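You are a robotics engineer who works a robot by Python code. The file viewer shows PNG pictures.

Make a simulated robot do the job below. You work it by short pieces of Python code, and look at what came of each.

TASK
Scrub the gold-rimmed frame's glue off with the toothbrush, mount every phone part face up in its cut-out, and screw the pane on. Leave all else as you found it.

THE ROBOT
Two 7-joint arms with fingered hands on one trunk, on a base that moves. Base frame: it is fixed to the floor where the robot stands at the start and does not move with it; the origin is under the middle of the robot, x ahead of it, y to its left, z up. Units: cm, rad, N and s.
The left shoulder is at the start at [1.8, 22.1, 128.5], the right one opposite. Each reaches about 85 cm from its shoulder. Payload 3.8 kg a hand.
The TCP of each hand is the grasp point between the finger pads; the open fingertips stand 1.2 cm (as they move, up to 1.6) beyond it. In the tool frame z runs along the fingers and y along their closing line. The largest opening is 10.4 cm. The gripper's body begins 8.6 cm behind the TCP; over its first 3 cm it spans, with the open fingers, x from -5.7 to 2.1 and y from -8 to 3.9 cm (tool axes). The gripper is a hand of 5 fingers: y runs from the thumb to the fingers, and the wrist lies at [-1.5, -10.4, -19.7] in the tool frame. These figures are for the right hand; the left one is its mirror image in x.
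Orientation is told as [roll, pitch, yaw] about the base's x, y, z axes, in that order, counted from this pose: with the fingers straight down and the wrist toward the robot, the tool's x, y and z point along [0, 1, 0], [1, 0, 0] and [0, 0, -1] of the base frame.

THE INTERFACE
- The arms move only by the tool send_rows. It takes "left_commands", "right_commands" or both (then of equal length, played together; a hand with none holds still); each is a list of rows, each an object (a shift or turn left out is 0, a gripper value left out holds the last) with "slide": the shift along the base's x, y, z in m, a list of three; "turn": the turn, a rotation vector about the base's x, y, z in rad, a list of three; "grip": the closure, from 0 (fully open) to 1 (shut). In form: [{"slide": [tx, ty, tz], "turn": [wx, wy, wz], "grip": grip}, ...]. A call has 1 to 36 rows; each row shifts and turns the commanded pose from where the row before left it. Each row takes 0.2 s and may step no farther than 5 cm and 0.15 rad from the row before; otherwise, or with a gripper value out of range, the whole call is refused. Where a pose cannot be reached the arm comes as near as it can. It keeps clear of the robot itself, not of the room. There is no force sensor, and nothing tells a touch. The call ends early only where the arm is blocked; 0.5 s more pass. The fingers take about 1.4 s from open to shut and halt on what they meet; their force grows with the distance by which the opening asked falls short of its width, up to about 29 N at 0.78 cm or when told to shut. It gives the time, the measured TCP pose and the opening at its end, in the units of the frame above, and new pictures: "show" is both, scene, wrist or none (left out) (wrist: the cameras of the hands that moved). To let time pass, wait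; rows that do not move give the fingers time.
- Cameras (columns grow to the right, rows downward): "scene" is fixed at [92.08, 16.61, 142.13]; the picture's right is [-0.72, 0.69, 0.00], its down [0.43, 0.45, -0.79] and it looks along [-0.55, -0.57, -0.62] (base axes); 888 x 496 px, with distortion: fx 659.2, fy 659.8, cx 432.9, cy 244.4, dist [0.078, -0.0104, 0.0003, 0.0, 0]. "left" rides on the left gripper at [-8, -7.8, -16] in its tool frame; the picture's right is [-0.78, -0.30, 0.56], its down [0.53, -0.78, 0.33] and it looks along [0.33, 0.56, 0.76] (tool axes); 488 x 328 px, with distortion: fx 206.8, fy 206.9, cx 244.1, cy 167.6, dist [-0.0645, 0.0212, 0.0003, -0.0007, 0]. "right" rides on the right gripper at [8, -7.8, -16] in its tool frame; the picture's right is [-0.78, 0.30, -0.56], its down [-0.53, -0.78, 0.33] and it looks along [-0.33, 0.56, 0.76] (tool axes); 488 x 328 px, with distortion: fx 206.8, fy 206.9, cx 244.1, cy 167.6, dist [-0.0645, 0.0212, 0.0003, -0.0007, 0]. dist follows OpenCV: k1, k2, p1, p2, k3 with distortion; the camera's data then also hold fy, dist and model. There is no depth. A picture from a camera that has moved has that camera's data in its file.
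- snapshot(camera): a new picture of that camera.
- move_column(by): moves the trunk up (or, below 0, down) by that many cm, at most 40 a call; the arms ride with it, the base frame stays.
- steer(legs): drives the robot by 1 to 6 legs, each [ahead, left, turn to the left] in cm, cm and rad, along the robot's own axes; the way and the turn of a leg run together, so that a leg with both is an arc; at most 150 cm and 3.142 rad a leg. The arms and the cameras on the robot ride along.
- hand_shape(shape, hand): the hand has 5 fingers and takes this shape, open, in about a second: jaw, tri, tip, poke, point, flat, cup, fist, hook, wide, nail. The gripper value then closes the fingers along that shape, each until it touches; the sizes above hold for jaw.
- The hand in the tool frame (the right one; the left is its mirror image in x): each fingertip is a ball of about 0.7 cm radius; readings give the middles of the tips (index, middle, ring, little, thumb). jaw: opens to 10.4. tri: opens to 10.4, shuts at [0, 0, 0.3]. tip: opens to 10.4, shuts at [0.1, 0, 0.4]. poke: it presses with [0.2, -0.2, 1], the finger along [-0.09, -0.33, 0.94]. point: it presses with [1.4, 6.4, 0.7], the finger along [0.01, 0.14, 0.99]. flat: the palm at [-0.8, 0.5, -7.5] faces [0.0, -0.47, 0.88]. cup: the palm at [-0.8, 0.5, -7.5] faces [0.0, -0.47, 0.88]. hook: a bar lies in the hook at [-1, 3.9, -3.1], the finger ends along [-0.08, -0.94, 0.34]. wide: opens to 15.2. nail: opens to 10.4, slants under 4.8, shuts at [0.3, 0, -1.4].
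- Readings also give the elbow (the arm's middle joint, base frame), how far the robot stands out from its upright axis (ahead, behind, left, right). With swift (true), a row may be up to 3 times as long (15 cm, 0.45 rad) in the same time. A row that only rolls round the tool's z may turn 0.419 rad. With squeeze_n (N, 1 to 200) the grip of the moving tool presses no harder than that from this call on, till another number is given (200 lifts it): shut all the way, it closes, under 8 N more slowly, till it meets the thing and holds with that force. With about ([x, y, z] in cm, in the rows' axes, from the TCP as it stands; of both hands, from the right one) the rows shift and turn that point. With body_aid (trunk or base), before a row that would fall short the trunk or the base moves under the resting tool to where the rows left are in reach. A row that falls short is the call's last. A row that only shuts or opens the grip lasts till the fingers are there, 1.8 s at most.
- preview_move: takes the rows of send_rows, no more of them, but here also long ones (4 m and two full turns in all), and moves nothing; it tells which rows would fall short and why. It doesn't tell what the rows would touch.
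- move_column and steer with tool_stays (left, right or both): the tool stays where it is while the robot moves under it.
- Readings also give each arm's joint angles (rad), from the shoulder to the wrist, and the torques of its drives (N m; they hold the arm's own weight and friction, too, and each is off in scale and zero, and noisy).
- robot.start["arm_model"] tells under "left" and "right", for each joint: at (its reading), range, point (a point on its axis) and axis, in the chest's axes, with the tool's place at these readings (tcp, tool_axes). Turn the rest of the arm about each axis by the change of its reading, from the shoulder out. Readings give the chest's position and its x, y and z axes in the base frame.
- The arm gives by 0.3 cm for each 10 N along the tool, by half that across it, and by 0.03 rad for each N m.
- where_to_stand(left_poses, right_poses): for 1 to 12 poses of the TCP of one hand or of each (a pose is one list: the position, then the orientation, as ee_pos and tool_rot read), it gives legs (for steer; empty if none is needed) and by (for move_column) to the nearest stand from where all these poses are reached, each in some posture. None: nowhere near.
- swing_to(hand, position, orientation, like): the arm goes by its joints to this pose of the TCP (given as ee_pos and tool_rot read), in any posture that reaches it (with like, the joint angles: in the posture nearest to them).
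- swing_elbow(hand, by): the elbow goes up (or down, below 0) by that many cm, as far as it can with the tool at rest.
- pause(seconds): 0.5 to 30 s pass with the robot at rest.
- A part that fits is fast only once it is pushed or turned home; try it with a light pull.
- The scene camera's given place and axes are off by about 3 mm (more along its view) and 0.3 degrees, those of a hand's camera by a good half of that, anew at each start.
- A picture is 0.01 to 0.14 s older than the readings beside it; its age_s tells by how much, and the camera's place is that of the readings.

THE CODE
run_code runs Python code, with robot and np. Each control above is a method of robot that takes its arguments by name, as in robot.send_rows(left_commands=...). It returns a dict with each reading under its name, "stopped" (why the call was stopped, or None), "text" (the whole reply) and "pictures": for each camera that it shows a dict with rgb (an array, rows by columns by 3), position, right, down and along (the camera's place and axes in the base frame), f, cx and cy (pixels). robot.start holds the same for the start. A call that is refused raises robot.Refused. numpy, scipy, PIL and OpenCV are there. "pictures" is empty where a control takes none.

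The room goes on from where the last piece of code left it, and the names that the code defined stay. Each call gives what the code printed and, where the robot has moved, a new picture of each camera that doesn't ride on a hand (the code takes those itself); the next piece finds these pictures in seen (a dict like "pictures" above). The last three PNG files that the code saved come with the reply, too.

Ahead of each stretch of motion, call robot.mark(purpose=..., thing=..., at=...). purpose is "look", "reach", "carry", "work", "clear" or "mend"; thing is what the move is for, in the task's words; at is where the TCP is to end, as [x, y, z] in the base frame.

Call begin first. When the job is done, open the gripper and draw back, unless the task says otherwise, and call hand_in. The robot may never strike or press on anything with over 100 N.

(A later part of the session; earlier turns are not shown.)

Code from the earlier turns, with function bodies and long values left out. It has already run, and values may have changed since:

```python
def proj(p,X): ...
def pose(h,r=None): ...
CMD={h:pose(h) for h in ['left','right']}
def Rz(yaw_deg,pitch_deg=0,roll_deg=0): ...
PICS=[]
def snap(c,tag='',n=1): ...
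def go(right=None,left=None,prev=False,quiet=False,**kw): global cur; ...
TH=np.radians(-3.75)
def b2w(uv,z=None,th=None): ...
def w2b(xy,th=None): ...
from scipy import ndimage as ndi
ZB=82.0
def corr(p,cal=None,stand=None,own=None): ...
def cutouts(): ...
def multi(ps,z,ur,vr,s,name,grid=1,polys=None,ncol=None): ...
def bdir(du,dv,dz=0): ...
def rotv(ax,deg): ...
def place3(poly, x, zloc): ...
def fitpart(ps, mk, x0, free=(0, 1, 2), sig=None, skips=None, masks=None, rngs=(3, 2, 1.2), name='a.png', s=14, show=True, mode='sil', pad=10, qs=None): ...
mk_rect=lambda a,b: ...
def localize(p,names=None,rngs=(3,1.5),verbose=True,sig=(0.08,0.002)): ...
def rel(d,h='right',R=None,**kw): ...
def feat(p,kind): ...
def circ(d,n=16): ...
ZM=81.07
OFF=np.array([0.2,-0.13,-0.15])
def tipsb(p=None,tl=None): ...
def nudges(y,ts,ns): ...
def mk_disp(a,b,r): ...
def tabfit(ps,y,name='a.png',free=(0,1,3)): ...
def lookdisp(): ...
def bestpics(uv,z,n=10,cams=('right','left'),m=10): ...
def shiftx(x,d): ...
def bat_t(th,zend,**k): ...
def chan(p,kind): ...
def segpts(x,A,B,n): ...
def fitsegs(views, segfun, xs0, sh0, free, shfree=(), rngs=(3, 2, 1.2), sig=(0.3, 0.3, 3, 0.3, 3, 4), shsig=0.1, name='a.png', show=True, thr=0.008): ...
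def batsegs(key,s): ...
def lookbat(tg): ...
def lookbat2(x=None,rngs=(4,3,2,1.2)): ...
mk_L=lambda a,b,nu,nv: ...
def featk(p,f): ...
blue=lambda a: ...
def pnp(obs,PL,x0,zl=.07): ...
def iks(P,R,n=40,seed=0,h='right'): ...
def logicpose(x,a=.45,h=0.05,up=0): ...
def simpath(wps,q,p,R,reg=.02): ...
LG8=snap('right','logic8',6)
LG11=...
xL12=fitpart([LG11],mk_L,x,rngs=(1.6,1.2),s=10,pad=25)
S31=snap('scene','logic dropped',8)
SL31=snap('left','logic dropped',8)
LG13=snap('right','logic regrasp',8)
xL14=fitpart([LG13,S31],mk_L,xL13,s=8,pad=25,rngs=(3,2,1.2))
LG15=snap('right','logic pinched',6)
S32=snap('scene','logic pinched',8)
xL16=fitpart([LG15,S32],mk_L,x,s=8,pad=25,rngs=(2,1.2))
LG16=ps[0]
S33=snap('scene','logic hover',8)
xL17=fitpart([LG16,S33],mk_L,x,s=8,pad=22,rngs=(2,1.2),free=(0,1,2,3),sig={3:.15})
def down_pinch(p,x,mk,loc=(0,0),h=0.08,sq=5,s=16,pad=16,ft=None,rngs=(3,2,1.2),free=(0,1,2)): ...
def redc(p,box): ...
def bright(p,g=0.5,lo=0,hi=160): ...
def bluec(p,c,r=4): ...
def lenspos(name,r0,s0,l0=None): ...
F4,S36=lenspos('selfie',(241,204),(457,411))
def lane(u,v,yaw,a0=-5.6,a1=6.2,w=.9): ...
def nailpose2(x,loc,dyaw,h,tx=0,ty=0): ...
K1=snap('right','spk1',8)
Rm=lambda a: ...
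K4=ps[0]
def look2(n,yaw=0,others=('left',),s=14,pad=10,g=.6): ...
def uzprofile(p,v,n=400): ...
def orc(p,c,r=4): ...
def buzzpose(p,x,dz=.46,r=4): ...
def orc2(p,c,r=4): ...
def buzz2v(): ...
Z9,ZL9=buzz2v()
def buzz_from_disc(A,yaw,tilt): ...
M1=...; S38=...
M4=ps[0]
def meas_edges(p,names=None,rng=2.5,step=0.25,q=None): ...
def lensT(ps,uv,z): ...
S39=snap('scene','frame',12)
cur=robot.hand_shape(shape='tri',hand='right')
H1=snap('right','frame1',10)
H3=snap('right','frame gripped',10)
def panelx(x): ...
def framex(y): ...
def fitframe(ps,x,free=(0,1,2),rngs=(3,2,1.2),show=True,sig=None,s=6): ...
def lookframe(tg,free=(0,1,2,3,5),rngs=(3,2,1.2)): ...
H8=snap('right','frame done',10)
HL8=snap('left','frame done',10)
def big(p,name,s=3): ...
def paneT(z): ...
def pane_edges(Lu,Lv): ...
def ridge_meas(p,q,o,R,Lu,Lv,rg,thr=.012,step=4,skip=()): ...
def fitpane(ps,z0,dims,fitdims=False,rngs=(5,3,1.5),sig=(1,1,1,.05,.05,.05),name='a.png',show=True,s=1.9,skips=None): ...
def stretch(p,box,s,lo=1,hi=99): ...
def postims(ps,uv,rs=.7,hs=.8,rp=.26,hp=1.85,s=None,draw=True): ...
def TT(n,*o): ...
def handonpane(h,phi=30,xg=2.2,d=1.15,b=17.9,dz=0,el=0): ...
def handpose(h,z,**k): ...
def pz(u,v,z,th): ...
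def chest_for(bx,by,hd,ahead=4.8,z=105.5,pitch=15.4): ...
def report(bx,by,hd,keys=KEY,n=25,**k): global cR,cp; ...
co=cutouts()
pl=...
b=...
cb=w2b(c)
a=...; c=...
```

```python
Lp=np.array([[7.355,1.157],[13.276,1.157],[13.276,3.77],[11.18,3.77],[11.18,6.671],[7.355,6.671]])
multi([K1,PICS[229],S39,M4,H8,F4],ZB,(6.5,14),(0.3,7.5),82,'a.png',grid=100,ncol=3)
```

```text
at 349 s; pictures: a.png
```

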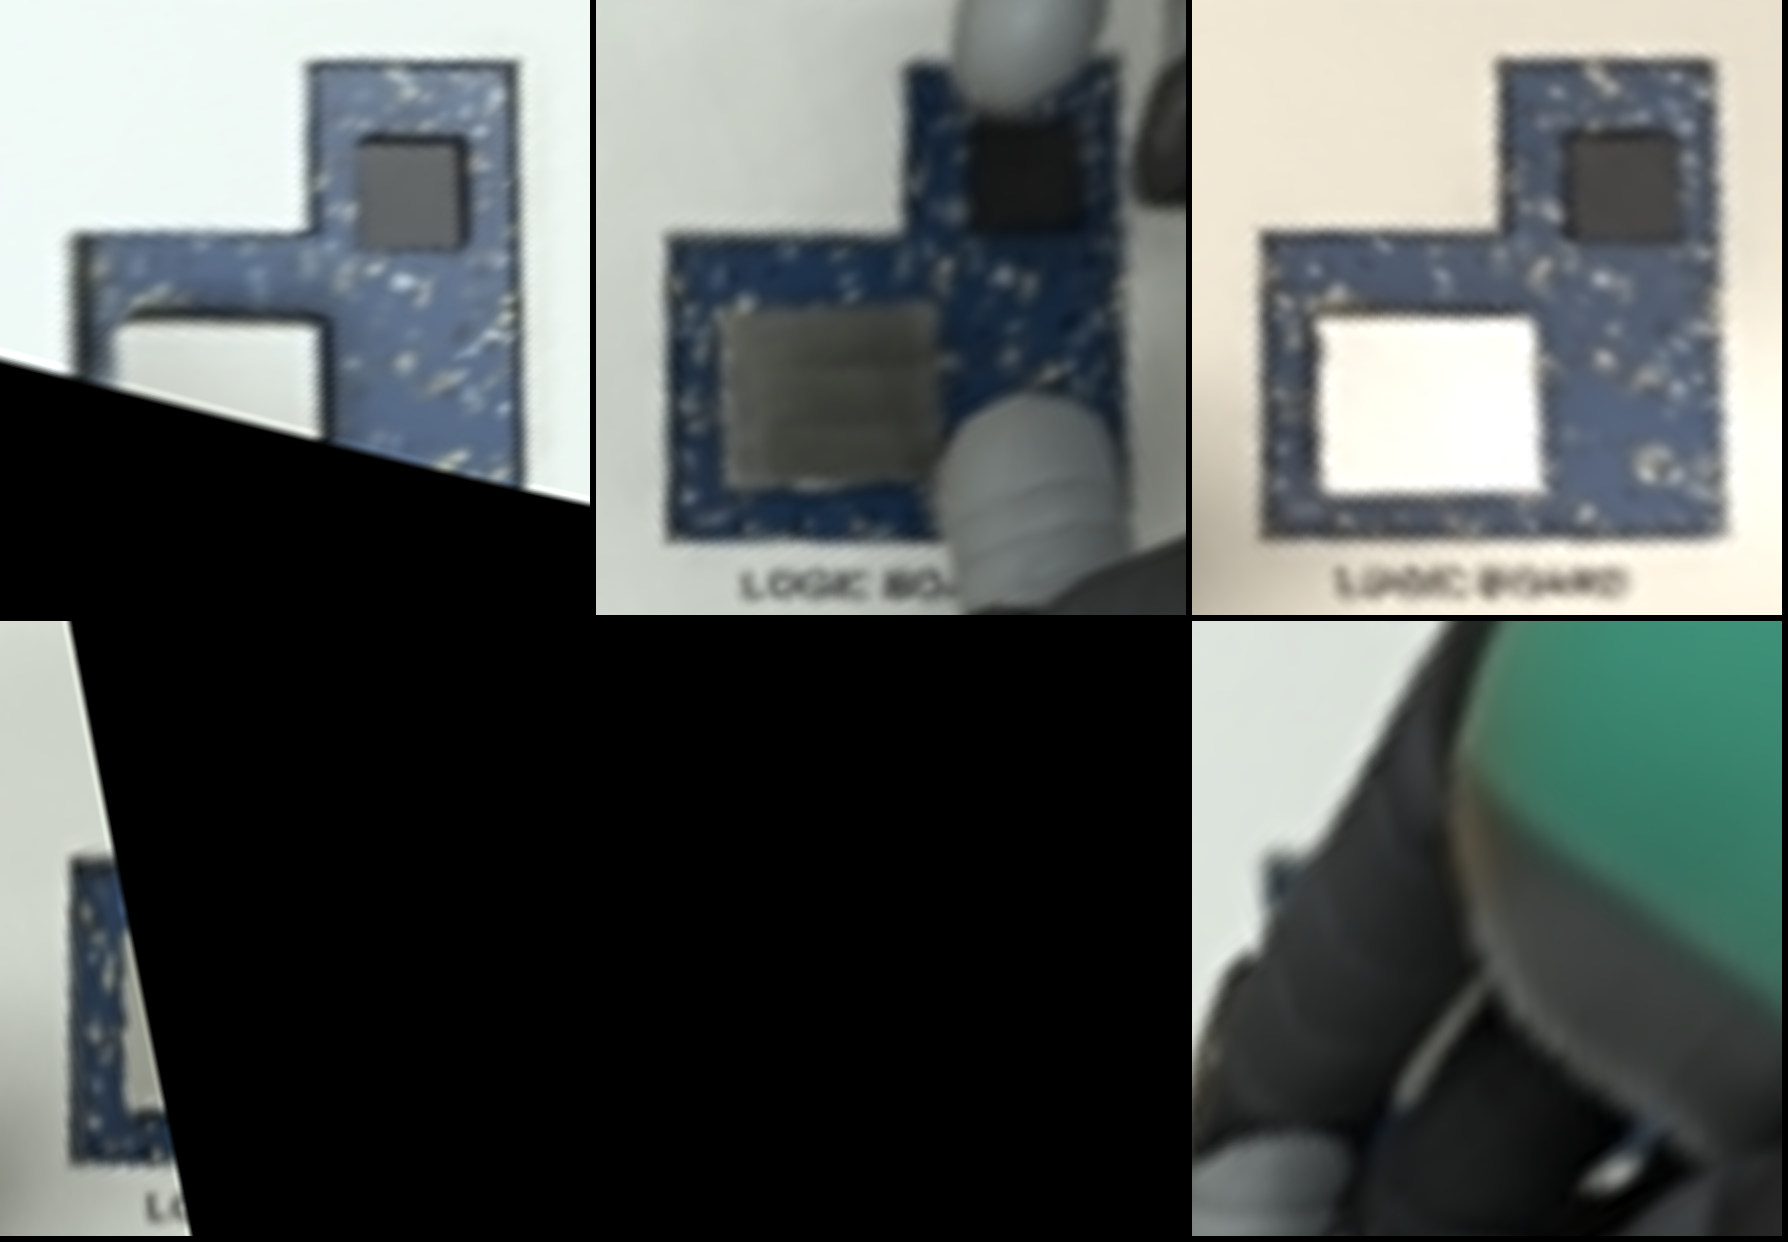

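```python
def patch(p,P,sm=0.0):
    if 'lumA' not in p: p['lumA']=ndi.spline_filter(np.log(p['rgb'].astype(float).mean(2)+8),3)
    uv=proj(corr(p),P.reshape(-1,3));H,W=p['lumA'].shape
    if uv.min()<1 or uv[:,0].max()>W-2 or uv[:,1].max()>H-2: return None
    g=ndi.map_coordinates(p['lumA'],uv[:,::-1].T,order=3,prefilter=False).reshape(P.shape[:2]);g=ndi.gaussian_filter(g,1.2);g=g-ndi.gaussian_filter(g,7);return (g-g.mean())/g.std()
def sweep(pa,pb,x,loc,half,zs):
    a,b=np.meshgrid(np.arange(-half[0],half[0]+.01,.04),np.arange(-half[1],half[1]+.01,.04),indexing='ij')
    L=np.stack([a+loc[0],b+loc[1]],-1).reshape(-1,2);P0=place3(L,x,0)[0].reshape(*a.shape,3);best=[]
    # allow a small shift across the epipolar direction
    qa,qb=corr(pa),corr(pb);c=P0.mean((0,1));da=(c-qa['position']);db=(c-qb['position']);e=da[:2]/da[2]-db[:2]/db[2];n=np.r_[-e[1],e[0],0]/np.linalg.norm(e)
    for z in zs:
        P=P0.copy();P[...,2]=z;A=patch(pa,P)
        if A is None: return None
        for s in(-.08,-.04,0,.04,.08):
            B=patch(pb,P+s*n)
            if B is None: return None
            best.append(((A*B).mean(),z,s))
    m=max(best);return round(m[1]-ZB,2),round(m[0],2),m[2]
zs=np.arange(ZB-.4,ZB+.5,.02);xs_=np.r_[10.316,3.914,0,ZB,0,0,xL16[6:]]
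PT={'near right':((-1.9,-1.7),(.65,.65)),'mid right':((0.0,-1.6),(.7,.7)),'far end':((2.4,-1.45),(.25,.9)),'notch':((.35,.8),(.25,1.2)),'left strip':((-1.1,2.38),(1.3,.16))}
for k,(l,h) in PT.items():
    print(k,'| flat on board',sweep(LG13,S31,xL14,l,h,zs),'| now K1/scene',sweep(K1,S39,xs_,l,h,zs),'229/scene',sweep(PICS[229],S39,xs_,l,h,zs),'229/K1',sweep(PICS[229],K1,xs_,l,h,zs),'M4/scene',sweep(M4,S39,xs_,l,h,zs))
```

```text
near right | flat on board (np.float64(0.14), np.float64(0.56), 0) | now K1/scene None 229/scene (np.float64(0.5), np.float64(0.26), -0.08) 229/K1 None M4/scene None
mid right | flat on board (np.float64(0.12), np.float64(0.89), 0) | now K1/scene (np.float64(0.06), np.float64(0.89), 0.04) 229/scene (np.float64(0.04), np.float64(0.9), 0) 229/K1 (np.float64(0.06), np.float64(0.81), 0) M4/scene None
far end | flat on board (np.float64(-0.26), np.float64(0.37), 0.08) | now K1/scene (np.float64(0.06), np.float64(0.74), 0.04) 229/scene (np.float64(0.12), np.float64(0.49), -0.08) 229/K1 (np.float64(0.14), np.float64(0.62), 0.08) M4/scene None
notch | flat on board (np.float64(0.16), np.float64(0.91), 0) | now K1/scene (np.float64(-0.06), np.float64(0.71), 0.04) 229/scene (np.float64(-0.1), np.float64(0.9), 0) 229/K1 (np.float64(-0.06), np.float64(0.73), 0) M4/scene None
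left strip | flat on board (np.float64(-0.08), np.float64(0.47), -0.04) | now K1/scene None 229/scene (np.float64(-0.18), np.float64(0.89), 0.04) 229/K1 None M4/scene None
at 349 s; pictures: none, as the robot has not moved
```

```python
def cx(n): e=co[n];return np.array([(e[0]+e[1])/2,(e[2]+e[3])/2,0,ZB,0,0,.1,e[1]-e[0],e[3]-e[2]])
zs=np.arange(ZB-.4,ZB+.7,.02)
def chk(n,locs,pairs):
    for l,h in locs:
        print(n,l,[(lambda r: None if r is None else (float(r[0]),float(r[1])))(sweep(a,b,cx(n),l,h,zs)) for a,b in pairs])
print({k:np.round(v,2).tolist() for k,v in co.items()})
chk('port',[((0,-1.9),(.55,.5)),((0,2.2),(.55,.3)),((-.5,0),(.15,1.8)),((.5,0),(.15,1.8))],[(Z9,M4),(Z9,HL8),(K4,F4),(K4,M4)])
chk('sim',[((0,-.6),(.5,.3)),((0,.3),(.5,.3)),((-.35,-.2),(.2,.7)),((.35,-.2),(.2,.7))],[(M4,S39),(LG16,S39),(M4,LG16),(LG16,HL8)])
chk('coil',[((0,0),(1.1,1.1))],[(Z9,HL8),(K4,M4),(K4,Z9),(K4,H8)])
chk('battery',[((-3.2,0),(.4,2)),((2.3,0),(.8,2)),((0,1.6),(2,.6)),((0,-1.2),(2,.8))],[(K1,S39),(K1,LG13),(K1,SL31),(LG13,S39)])
chk('speaker',[((0,1.45),(.5,.25)),((0,-.1),(.5,.25)),((-.6,.7),(.25,.7)),((.6,.7),(.25,.7))],[(Z9,M4),(Z9,HL8),(Z9,H8),(M4,H8)])
multi([M4,S39,H3,LG16,HL8,F4],ZB,(1.8,6.3),(1.8,11.3),62,'a.png',grid=100,ncol=3)
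```

```text
{'battery': [14.85, 22.96, 1.06, 6.78], 'logic': [7.36, 13.28, 1.16, 6.67, 11.18, 3.77], 'glass': [7.06, 22.76, 8.05, 15.16], 'frame': [6.63, 23.18, 16.15, 23.81], 'display': [7.17, 23.05, 24.91, 32.23, 6.07, 26.4, 28.73], 'coil': [0.5, 4.97, 27.31, 31.81], 'speaker': [2.97, 5.29, 21.92, 26.03], 'port': [0.27, 1.79, 20.53, 26.24], 'buzzer': [3.71, 4.94, 17.32, 20.24], 'ear': [0.62, 1.64, 16.58, 18.6], 'main': [3.36, 5.28, 13.23, 15.16], 'zoom': [0.37, 1.89, 11.34, 14.67], 'sim': [3.45, 4.99, 7.24, 10.77], 'selfie': [0.47, 1.79, 7.54, 8.87], 'heat': [2.26, 4.78, 2.25, 5.37], 'board': [-1.17, 25.78, -1.19, 34.78]}
port (0, -1.9) [(-0.16, 0.89), (-0.16, 0.81), (-0.16, 0.54), (-0.2, 0.46)]
port (0, 2.2) [(-0.18, 0.74), (-0.04, 0.8), (-0.14, 0.91), (-0.16, 0.55)]
port (-0.5, 0) [(0.08, 0.58), (-0.04, 0.82), (-0.02, 0.26), (-0.36, 0.52)]
port (0.5, 0) [(0.7, 0.94), (0.7, 0.93), (-0.16, 0.85), (-0.16, 0.79)]
sim (0, -0.6) [(0.28, 0.62), (0.7, 0.55), (-0.06, 0.97), (-0.26, 0.77)]
sim (0, 0.3) [(0.2, 0.21), (0.7, 0.51), (-0.14, 0.98), (-0.12, 0.91)]
sim (-0.35, -0.2) [(0.04, 0.22), (0.5, 0.46), (-0.14, 0.99), (-0.14, 0.91)]
sim (0.35, -0.2) [(0.18, 0.83), (0.7, 0.86), (-0.14, 0.96), (-0.16, 0.86)]
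coil (0, 0) [(-0.06, 0.89), (-0.08, 0.86), (-0.1, 0.97), (-0.08, 0.94)]
battery (-3.2, 0) [(-0.04, 1.0), (0.2, 0.99), (0.08, 0.93), (0.22, 1.0)]
battery (2.3, 0) [None, (0.18, 0.91), (0.18, 0.68), None]
battery (0, 1.6) [None, (0.18, 0.93), (0.12, 0.44), None]
battery (0, -1.2) [None, (0.18, 0.93), (0.18, 0.71), None]
speaker (0, 1.45) [(0.28, 0.98), (0.18, 0.84), (0.32, 0.97), (0.34, 0.98)]
speaker (0, -0.1) [(0.28, 0.99), (0.32, 0.98), (0.34, 0.99), (0.26, 0.99)]
speaker (-0.6, 0.7) [(0.24, 0.98), (0.28, 0.98), (0.26, 1.0), (0.18, 0.98)]
speaker (0.6, 0.7) [(0.28, 0.99), (0.16, 0.99), (0.5, 1.0), (0.32, 0.99)]
at 349 s; pictures: a.png
```

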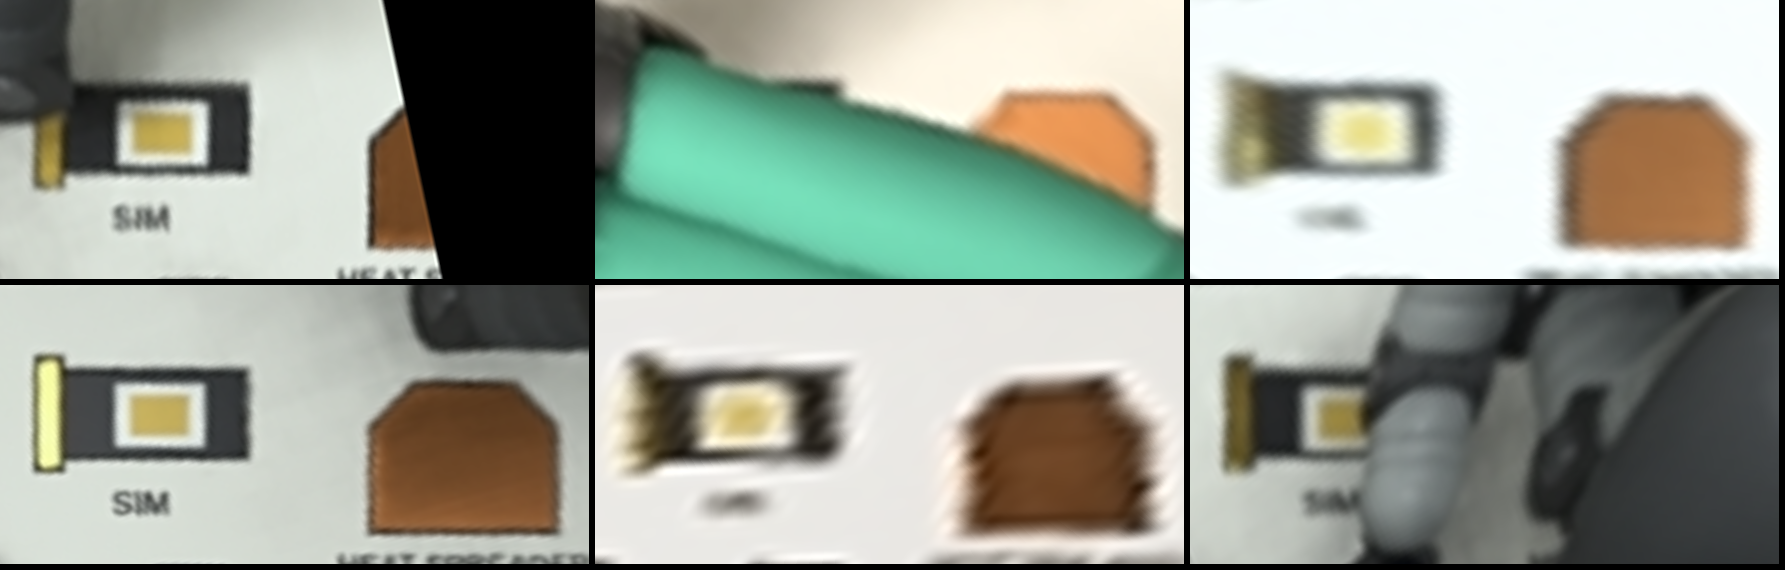

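```python
pl=[np.array([[e[0],e[2]],[e[1],e[2]],[e[1],e[3]],[e[0],e[3]]]) for k,e in co.items() if k in('glass','heat','zoom')]
S20b=S31
multi([LG16,F4,H8,K1],ZB,(19,23.6),(7.4,15.8),55,'a.png',grid=100,polys=pl,ncol=4)
multi([S38,H3,LG16,F4,PICS[233]],ZB,(1.7,5.4),(1.7,5.9),88,'b.png',grid=100,ncol=5)
c=cx('coil')
mk_c=lambda r: circ(r)
a=fitpart([feat(p,'rb') for p in (Z9,K4,M4,H8,HL8)],mk_c,[c[0],c[1],0,ZB-.1,0,0,1e-4,2.1],free=(0,1,3,4,5,7),sig={4:6,5:6},rngs=(2,1.2),show=False)
zs=np.arange(ZB-.2,ZB+.9,.02)
chk('zoom',[((0,-.85),(.4,.4)),((0,.2),(.5,.4))],[(M4,LG16),(F4,LG16),(M4,F4),(LG16,S38)])
multi([M4,LG16,F4,S38,Z9],ZB,(-.3,2.6),(10.6,15.4),76,'c.png',grid=100,polys=pl,ncol=5)
```

```text
fit [ 2.69  29.57   0.    82.332 -0.8    0.257  0.     1.823] res [(18, 0.12), (18, 0.05), (14, 0.14), (20, 0.05), (21, 0.06)]
zoom (0, -0.85) [(0.52, 0.76), (0.5, 0.8), (0.42, 0.72), (0.4, 0.74)]
zoom (0, 0.2) [(-0.2, -0.04), (-0.2, 0.37), (0.6, 0.83), (0.2, 0.4)]
at 349 s; pictures: a.png, b.png, c.png
```

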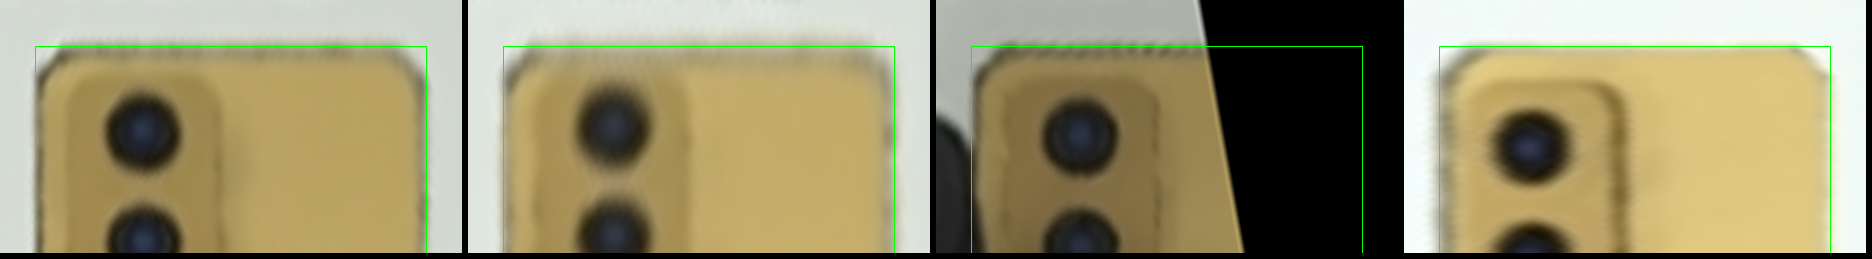

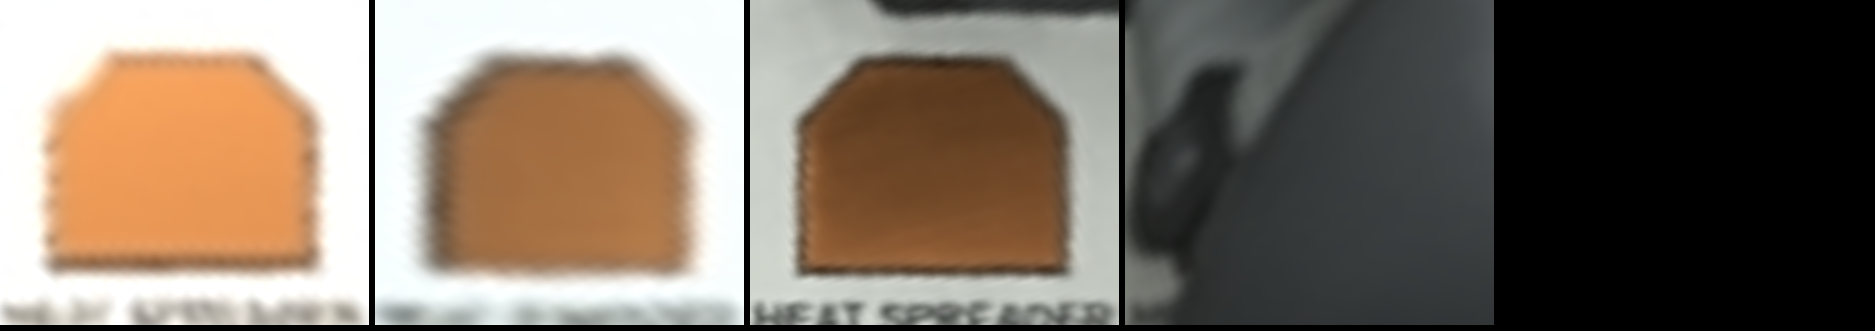

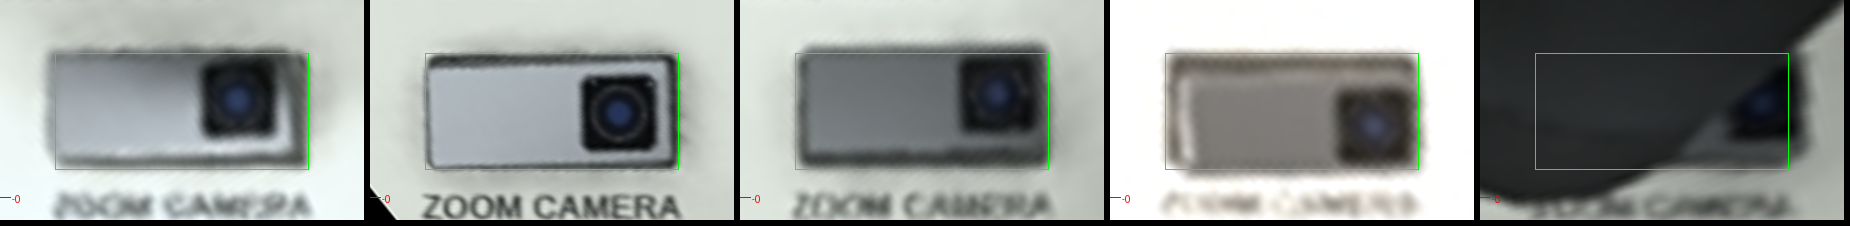

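```python
Rm=Rz(np.degrees(TH)+90);Rm=rotv(Rm[:,0],-8)@Rm
th_l=np.array(cur['right_fingertips'][4])
pm=lambda uv,h: b2w(uv,ZB+h)-Rm@th_l-OFF
robot.mark(purpose='mend',thing='logic board',at=[float(k) for k in pm([10.1,2.3],.8)+OFF])
go(right=[dict(p=pm([10.3,3.2],2.6),R=Rm),dict(p=pm([10.1,1.95],1.35),n=2)])
N1=snap('right','logic mend',8);localize(N1,[]);tp=tipsb(N1)
d=b2w([10.1,1.95],ZB+.8)-tp[4]
p,R=CMD['right']
go(right=[dict(p=p+d,n=2)])
N2=snap('right','logic mend',8);localize(N2,[]);tp=tipsb(N2)
```

```text
right t 350.9 pos [ 67.12 -17.14  84.79] err [ 0.24 -0.25 -0.06] rpy [-0.2 -7.6 86.2] open 8.34 elbow [54.61, -60.64, 104.69] q [1.899, 1.127, -1.672, 2.138, 1.805, -0.768, -0.351] chest [24.57, -19.37, 105.32]
loc right 391 res 0.13 [-0.049  0.019  0.044] [-0.013 -0.143  0.122]
   index [ 9.24 11.74] 85.01 [0.76 4.88 0.43]
   middle [10.89 11.78] 85.04 [-0.89  4.92  0.41]
   thumb [10.01  1.88] 83.9 [ 0.02 -5.04  0.24]
right t 351.5 pos [ 67.13 -17.09  84.24] err [ 0.16 -0.26  0.07] rpy [-0.2 -7.5 86.2] open 8.35 elbow [55.17, -60.37, 104.59] q [1.887, 1.121, -1.676, 2.131, 1.796, -0.757, -0.354] chest [24.58, -19.34, 105.33]
loc right 386 res 0.14 [-0.014  0.02  -0.057] [-0.052  0.024  0.106]
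   index [ 9.34 11.81] 84.46 [0.76 4.88 0.43]
   middle [10.99 11.85] 84.49 [-0.89  4.92  0.41]
   thumb [10.13  1.95] 83.36 [ 0.02 -5.04  0.24]
at 351 s; pictures: scene
```

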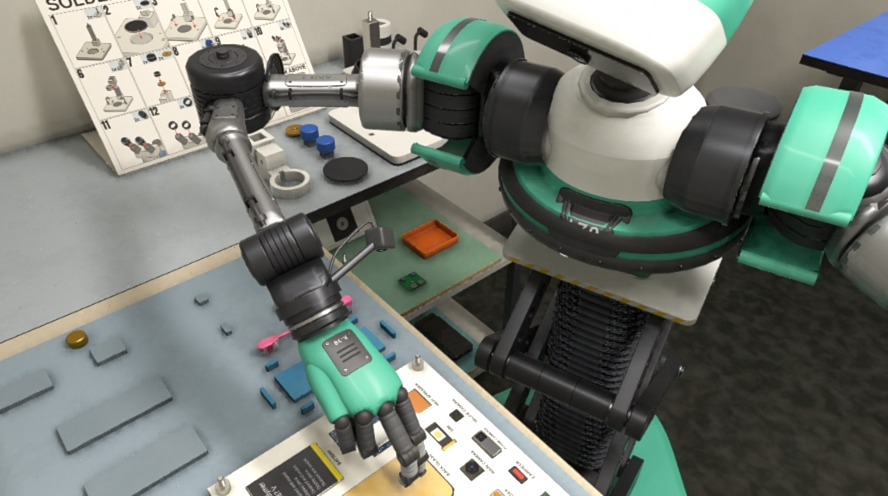

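```python
print(pose('right'))
print(CMD)
print(PT)
print({k:v for k,v in cur.items() if k not in ('pictures','text')})
```

```text
(array([ 67.13, -17.09,  84.24]), array([[-0.998,  0.065,  0.013],
       [ 0.066,  0.989,  0.13 ],
       [-0.004,  0.131, -0.991]]))
{'left': (array([66., 20., 96.]), array([[ 0.866,  0.5  ,  0.   ],
       [ 0.5  , -0.866,  0.   ],
       [ 0.   ,  0.   , -1.   ]])), 'right': (array([ 66.974, -16.829,  84.17 ]), array([[-0.998,  0.07 ,  0.01 ],
       [ 0.07 ,  0.988,  0.139],
       [-0.   ,  0.139, -0.99 ]]))}
{'near right': ((-1.9, -1.7), (0.65, 0.65)), 'mid right': ((0.0, -1.6), (0.7, 0.7)), 'far end': ((2.4, -1.45), (0.25, 0.9)), 'notch': ((0.35, 0.8), (0.25, 1.2)), 'left strip': ((-1.1, 2.38), (1.3, 0.16))}
{'stopped': None, 't': 351.5, 'left_ee_pos': [66.12, 19.91, 96.07], 'left_tool_rot': [0.002, 0.003, -1.049], 'left_opening': 10.35, 'left_shape': 'jaw', 'left_fingertips': [[-0.63, 5.76, 0.31], [1.13, 5.88, 0.41], [2.82, 5.92, 0.0], [4.32, 5.73, -1.87], [0.0, -5.87, 0.24]], 'left_joint angles': [1.48, 1.011, -0.724, 1.52, 1.831, -1.655, -0.784], 'left_joint torques': [12.3, 2.11, 6.84, 2.45, 0.47, 0.52, -0.04], 'left_elbow': [33.15, 30.03, 100.01], 'right_ee_pos': [67.13, -17.09, 84.24], 'right_tool_rot': [-0.004, -0.131, 1.505], 'right_opening': 8.35, 'right_shape': 'tri', 'right_fingertips': [[0.76, 4.88, 0.43], [-0.89, 4.92, 0.41], [-2.48, -0.67, -5.53], [-3.54, -0.81, -6.14], [0.02, -5.04, 0.24]], 'right_joint angles': [1.887, 1.121, -1.676, 2.131, 1.796, -0.757, -0.354], 'right_joint torques': [8.97, -0.54, 6.86, -0.25, -0.02, 0.48, -0.01], 'right_elbow': [55.17, -60.37, 104.59], "right joints allow a turn about the tool's z of": [2.793, -2.967], 'trunk travel left (down, up)': [-13.4, 32.2], 'robot x, y, heading': [19.79,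 -20.63, 0.253], 'stands out': [61.5, 36.3, 53.1, 53.8], 'chest position': [24.58, -19.34, 105.33], 'chest axes': [[0.9326, 0.2409, -0.2686], [-0.2501, 0.9682, -0.0001], [0.2601, 0.0673, 0.9632]]}
at 351 s; pictures: none, as the robot has not moved
```

```python
O1=snap('right','O1'); OS=snap('scene','OS')
from PIL import Image
Image.fromarray(O1['rgb']).resize((1464,984),Image.LANCZOS).save('a.png')
Image.fromarray(OS['rgb']).resize((1776,992),Image.LANCZOS).save('b.png')
```

```text
at 351 s; pictures: a.png, b.png
```

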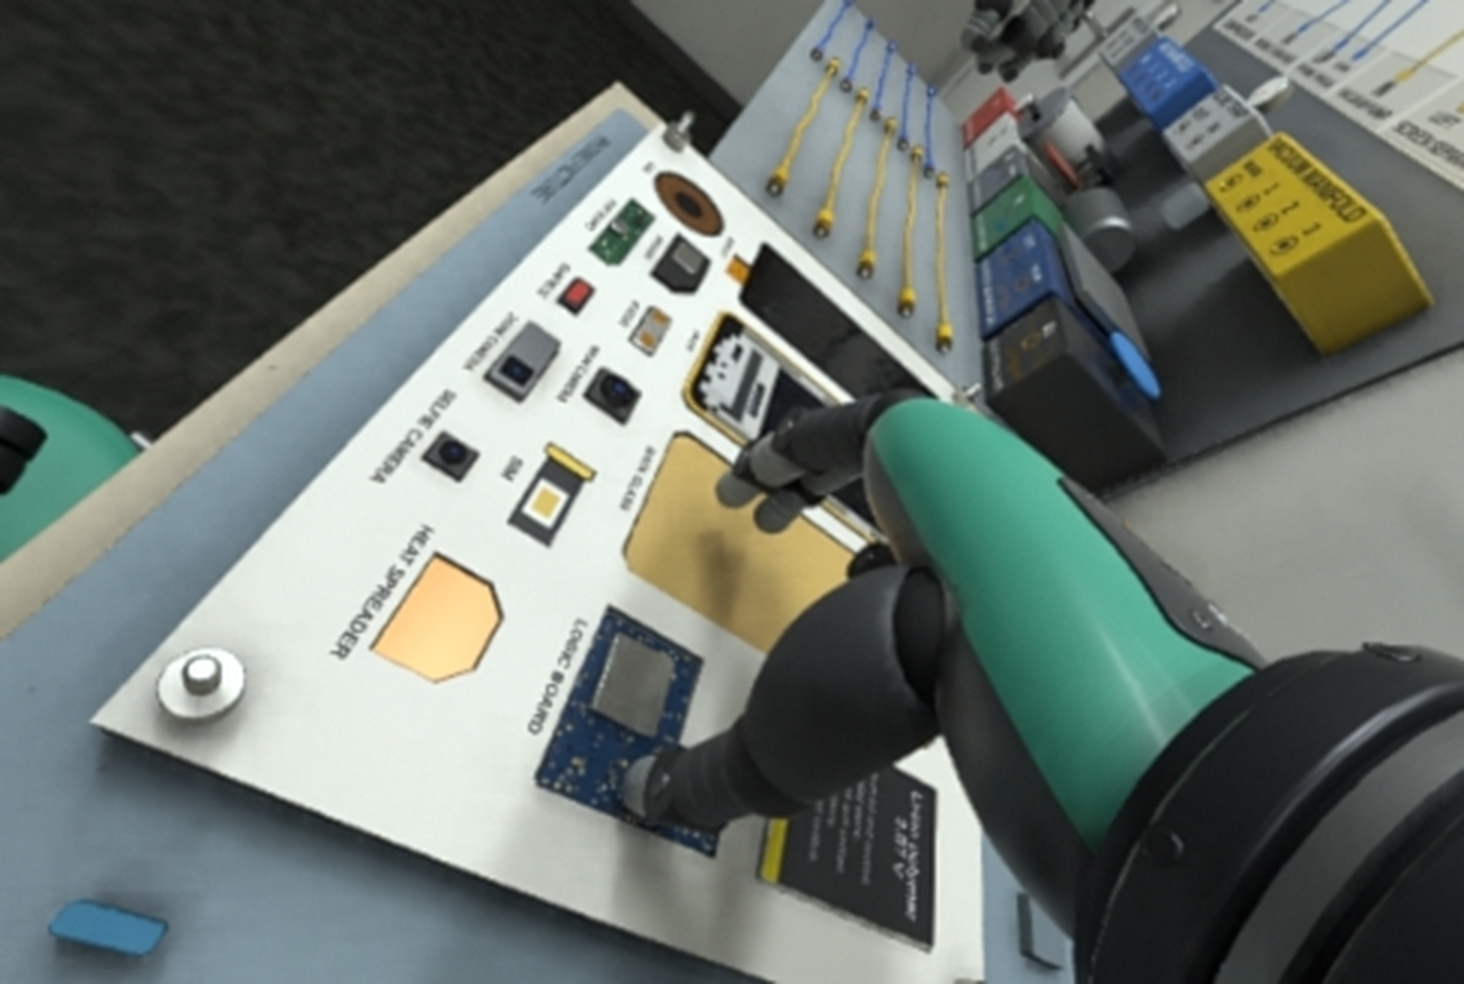

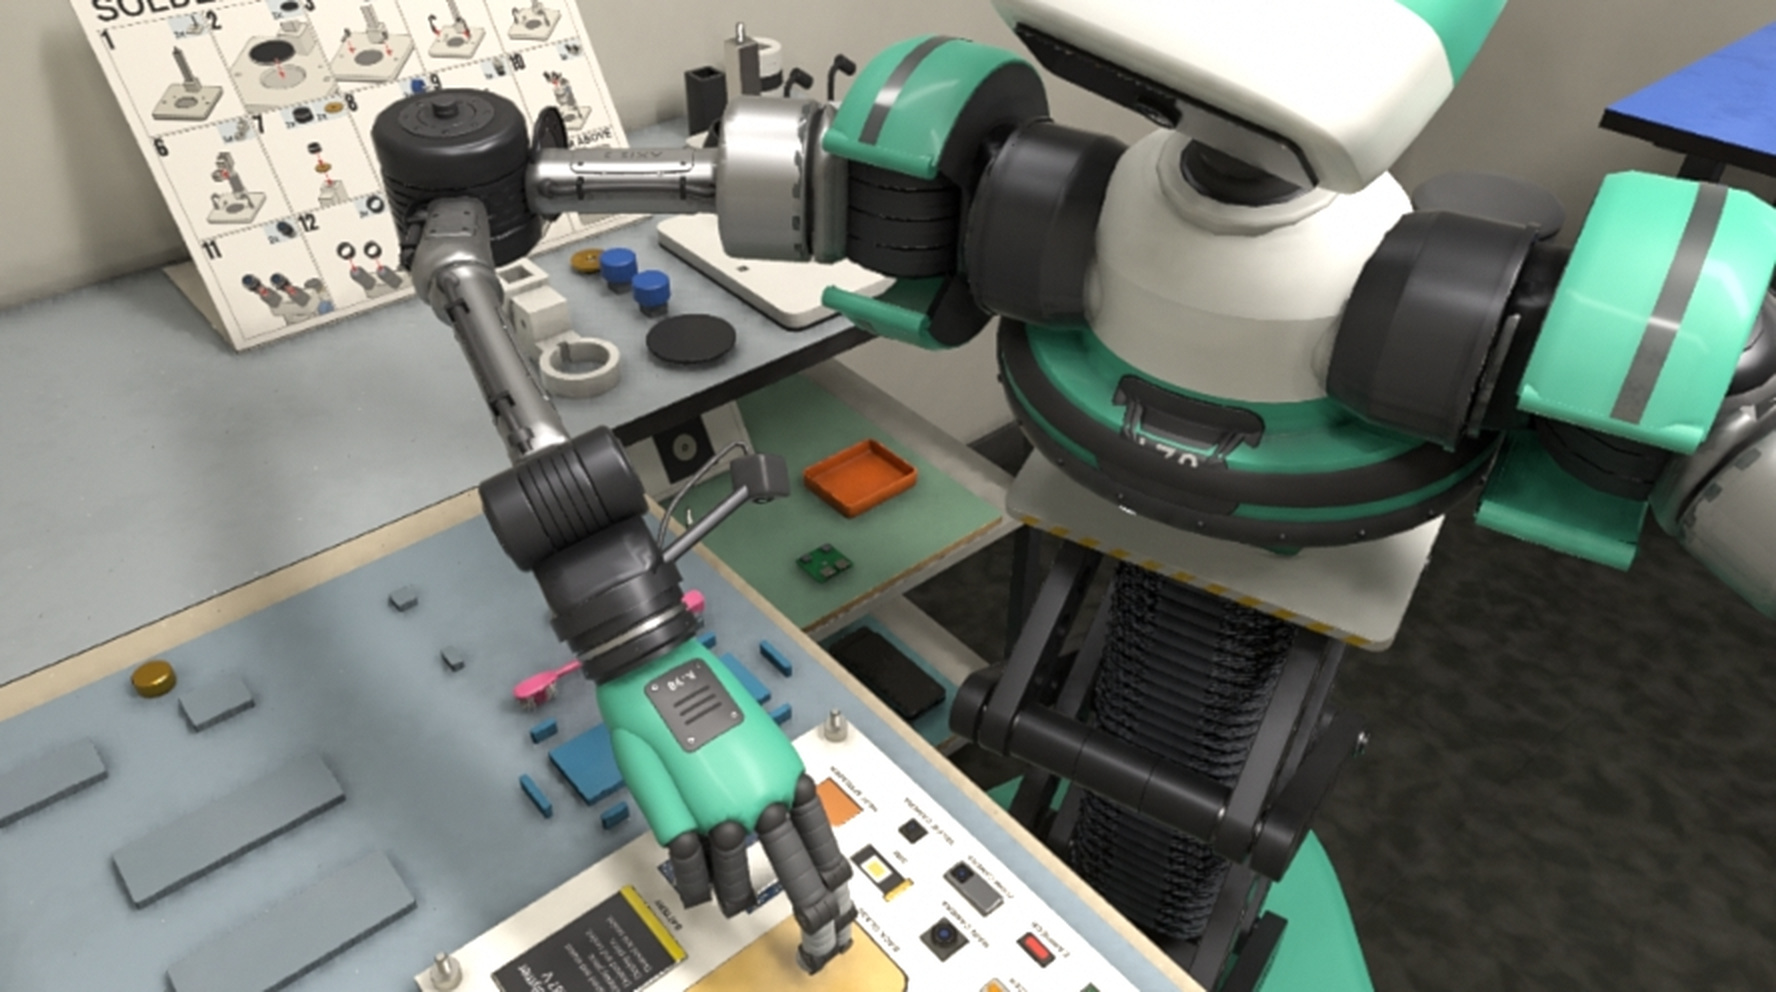

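```python
robot.mark(purpose='mend',thing='logic board',at=list(np.round(pose('right')[0]+bdir(0,.4,-.1),1)))
rel(bdir(0,.35,-.1),n=3)
O2=snap('right','O2',n=3)
localize(O2,[]); tipsb(O2)
localize(O1,[])
multi([O1,O2],ZB-.1,(6,15),(0,8),90,'a.png')
```

```text
right t 352.5 pos [ 67.11 -16.63  84.11] err [ 0.11 -0.15  0.04] rpy [-0.2 -7.2 86.1] open 8.56 elbow [55.25, -60.22, 104.73] q [1.888, 1.107, -1.677, 2.126, 1.785, -0.761, -0.34] chest [24.56, -19.35, 105.33]
loc right 380 res 0.12 [-0.06   0.146 -0.033] [ 0.038 -0.004 -0.058]
   index [ 9.34 12.13] 84.3 [0.76 4.88 0.43]
   middle [10.99 12.17] 84.33 [-0.89  4.92  0.41]
   thumb [10.22  2.14] 83.2 [-0.09 -5.17  0.28]
loc right 389 res 0.14 [-0.014  0.02  -0.057] [-0.052  0.022  0.108]
at 353 s; pictures: scene, a.png
```

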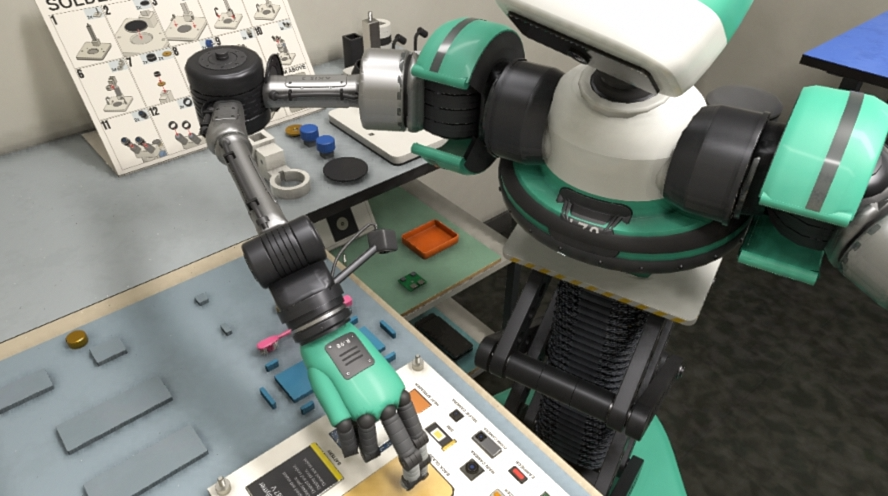

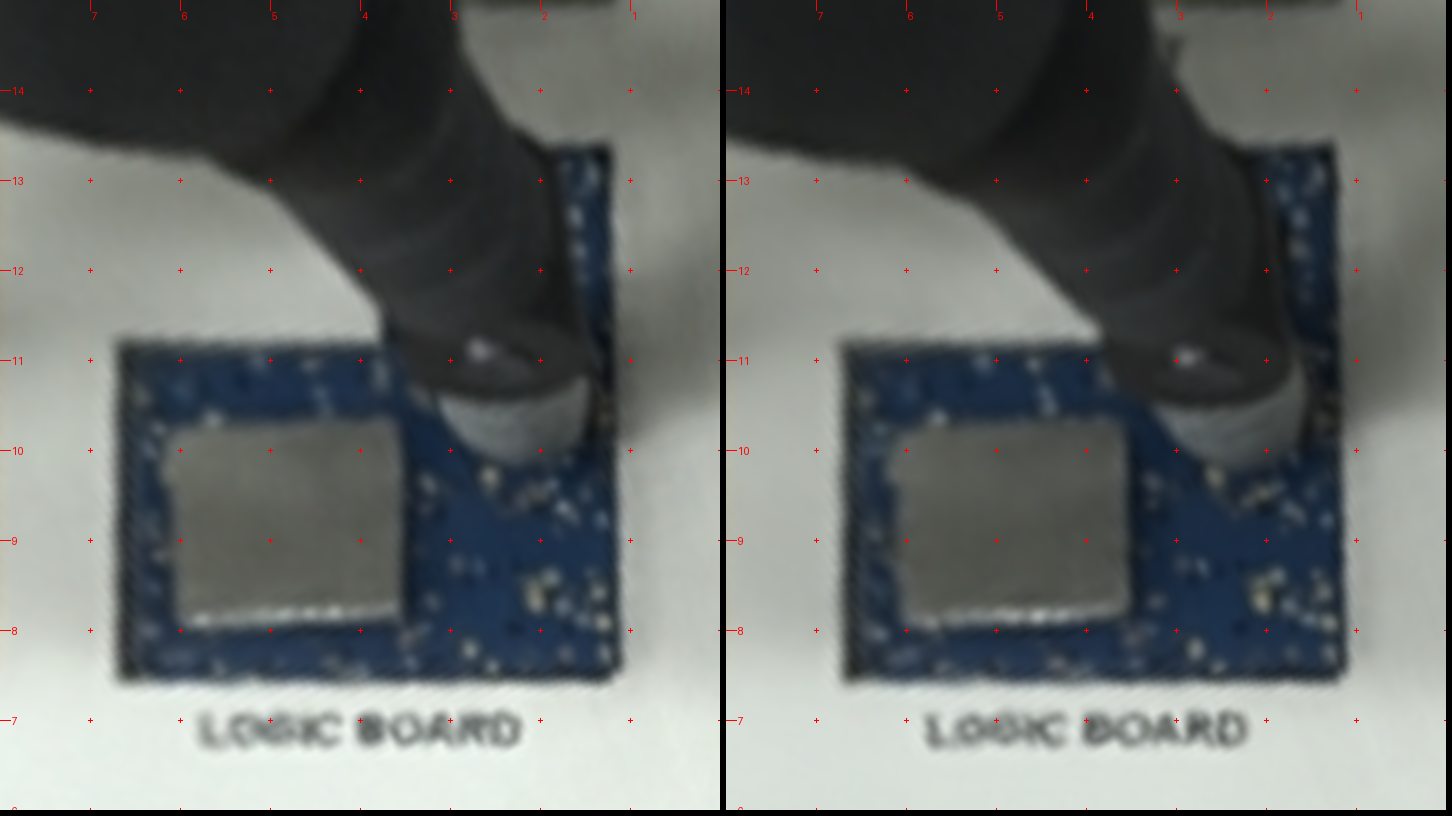

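```python
rel(bdir(0,.35,-.02),n=3)
O3=snap('right','O3',n=3)
localize(O3,[]); tipsb(O3)
multi([O2,O3],ZB-.1,(6,15),(0,8),90,'a.png')
```

```text
right t 353.6 pos [ 67.2  -16.33  84.08] err [ 0.18 -0.2   0.03] rpy [-0.2 -7.2 86.1] open 8.44 elbow [55.54, -59.25, 104.5] q [1.887, 1.094, -1.676, 2.117, 1.78, -0.757, -0.332] chest [24.56, -19.34, 105.33]
loc right 391 res 0.14 [0.044 0.118 0.01 ] [ 0.107 -0.004  0.063]
   index [ 9.41 12.49] 84.28 [0.76 4.88 0.43]
   middle [11.06 12.54] 84.31 [-0.89  4.92  0.41]
   thumb [10.22  2.72] 83.13 [-0.02 -4.96  0.35]
at 354 s; pictures: scene, a.png
```

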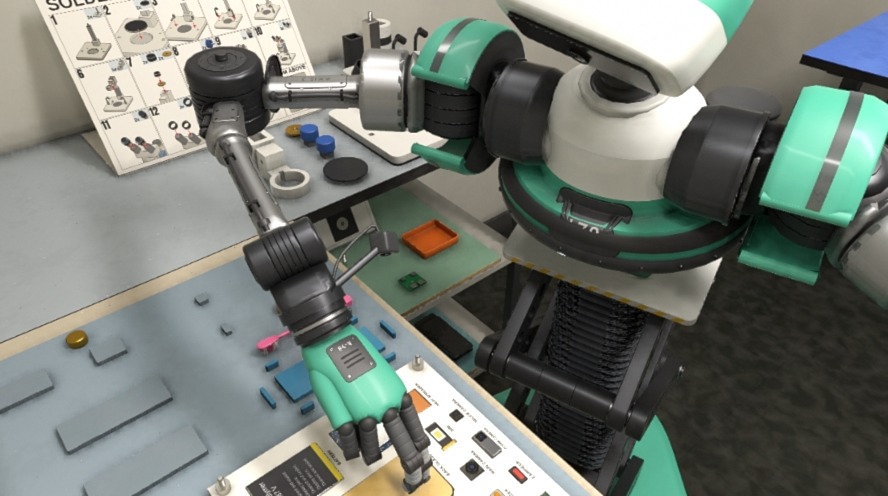

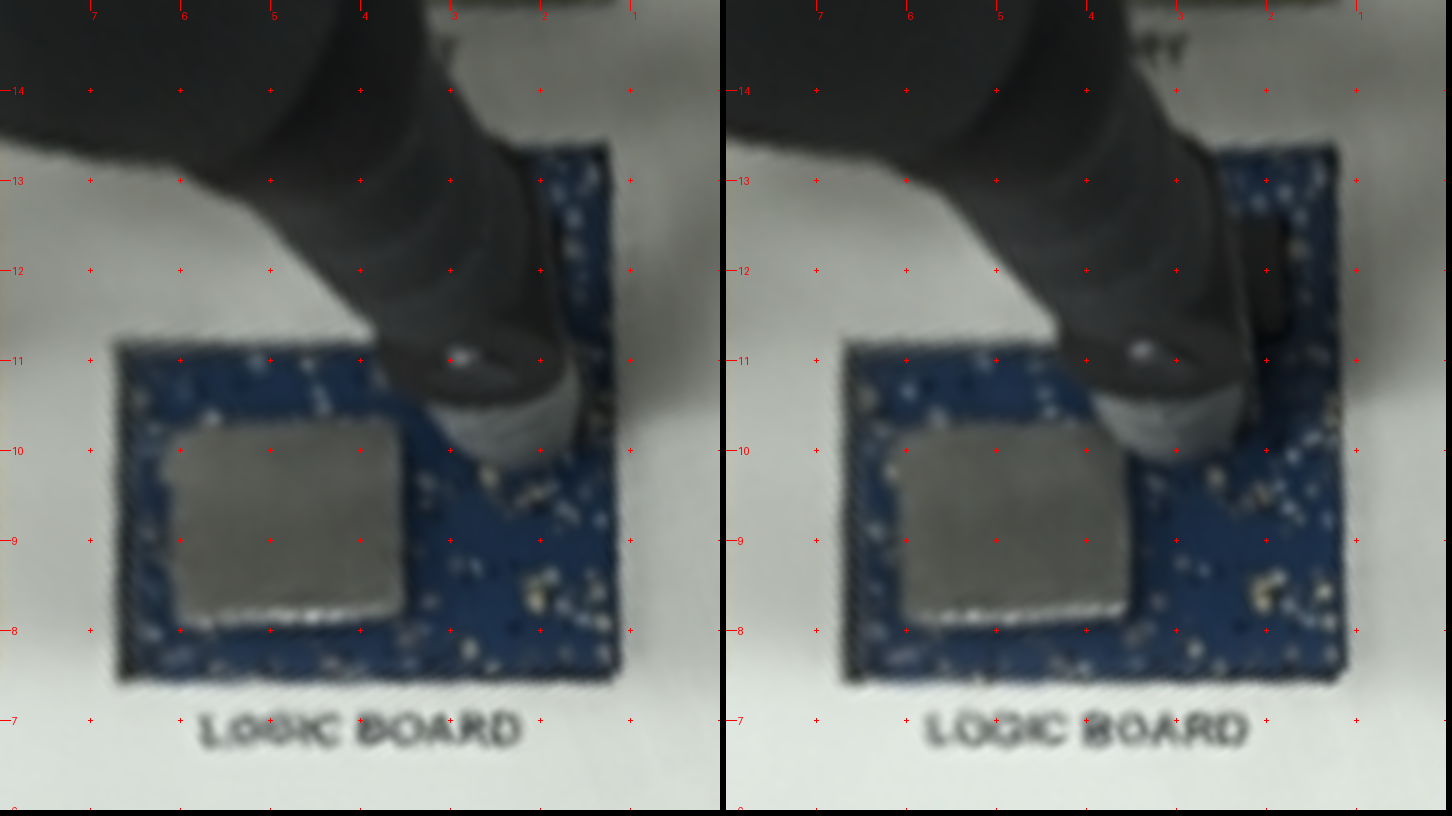

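```python
CUTL=np.array([(7.355,1.157),(13.276,1.157),(13.276,3.773),(11.183,3.773),(11.183,6.671),(7.355,6.671)])
for i in (312,314,315): print(i,PICS[i]['position'],w2b(PICS[i]['position']), 'own' in PICS[i])
multi([PICS[314],PICS[315],O3,PICS[312],PICS[302],PICS[300]],ZB,(6.7,14),(.4,7.4),85,'a.png',polys=[CUTL],ncol=3)
```

```text
312 [ 61.44 -11.15 101.16] [ 4.078 12.368] True
314 [ 58.36 -26.37  99.58] [ 2.079 -3.031] True
315 [ 58.41 -26.31  99.12] [ 2.124 -2.968] True
at 354 s; pictures: a.png
```

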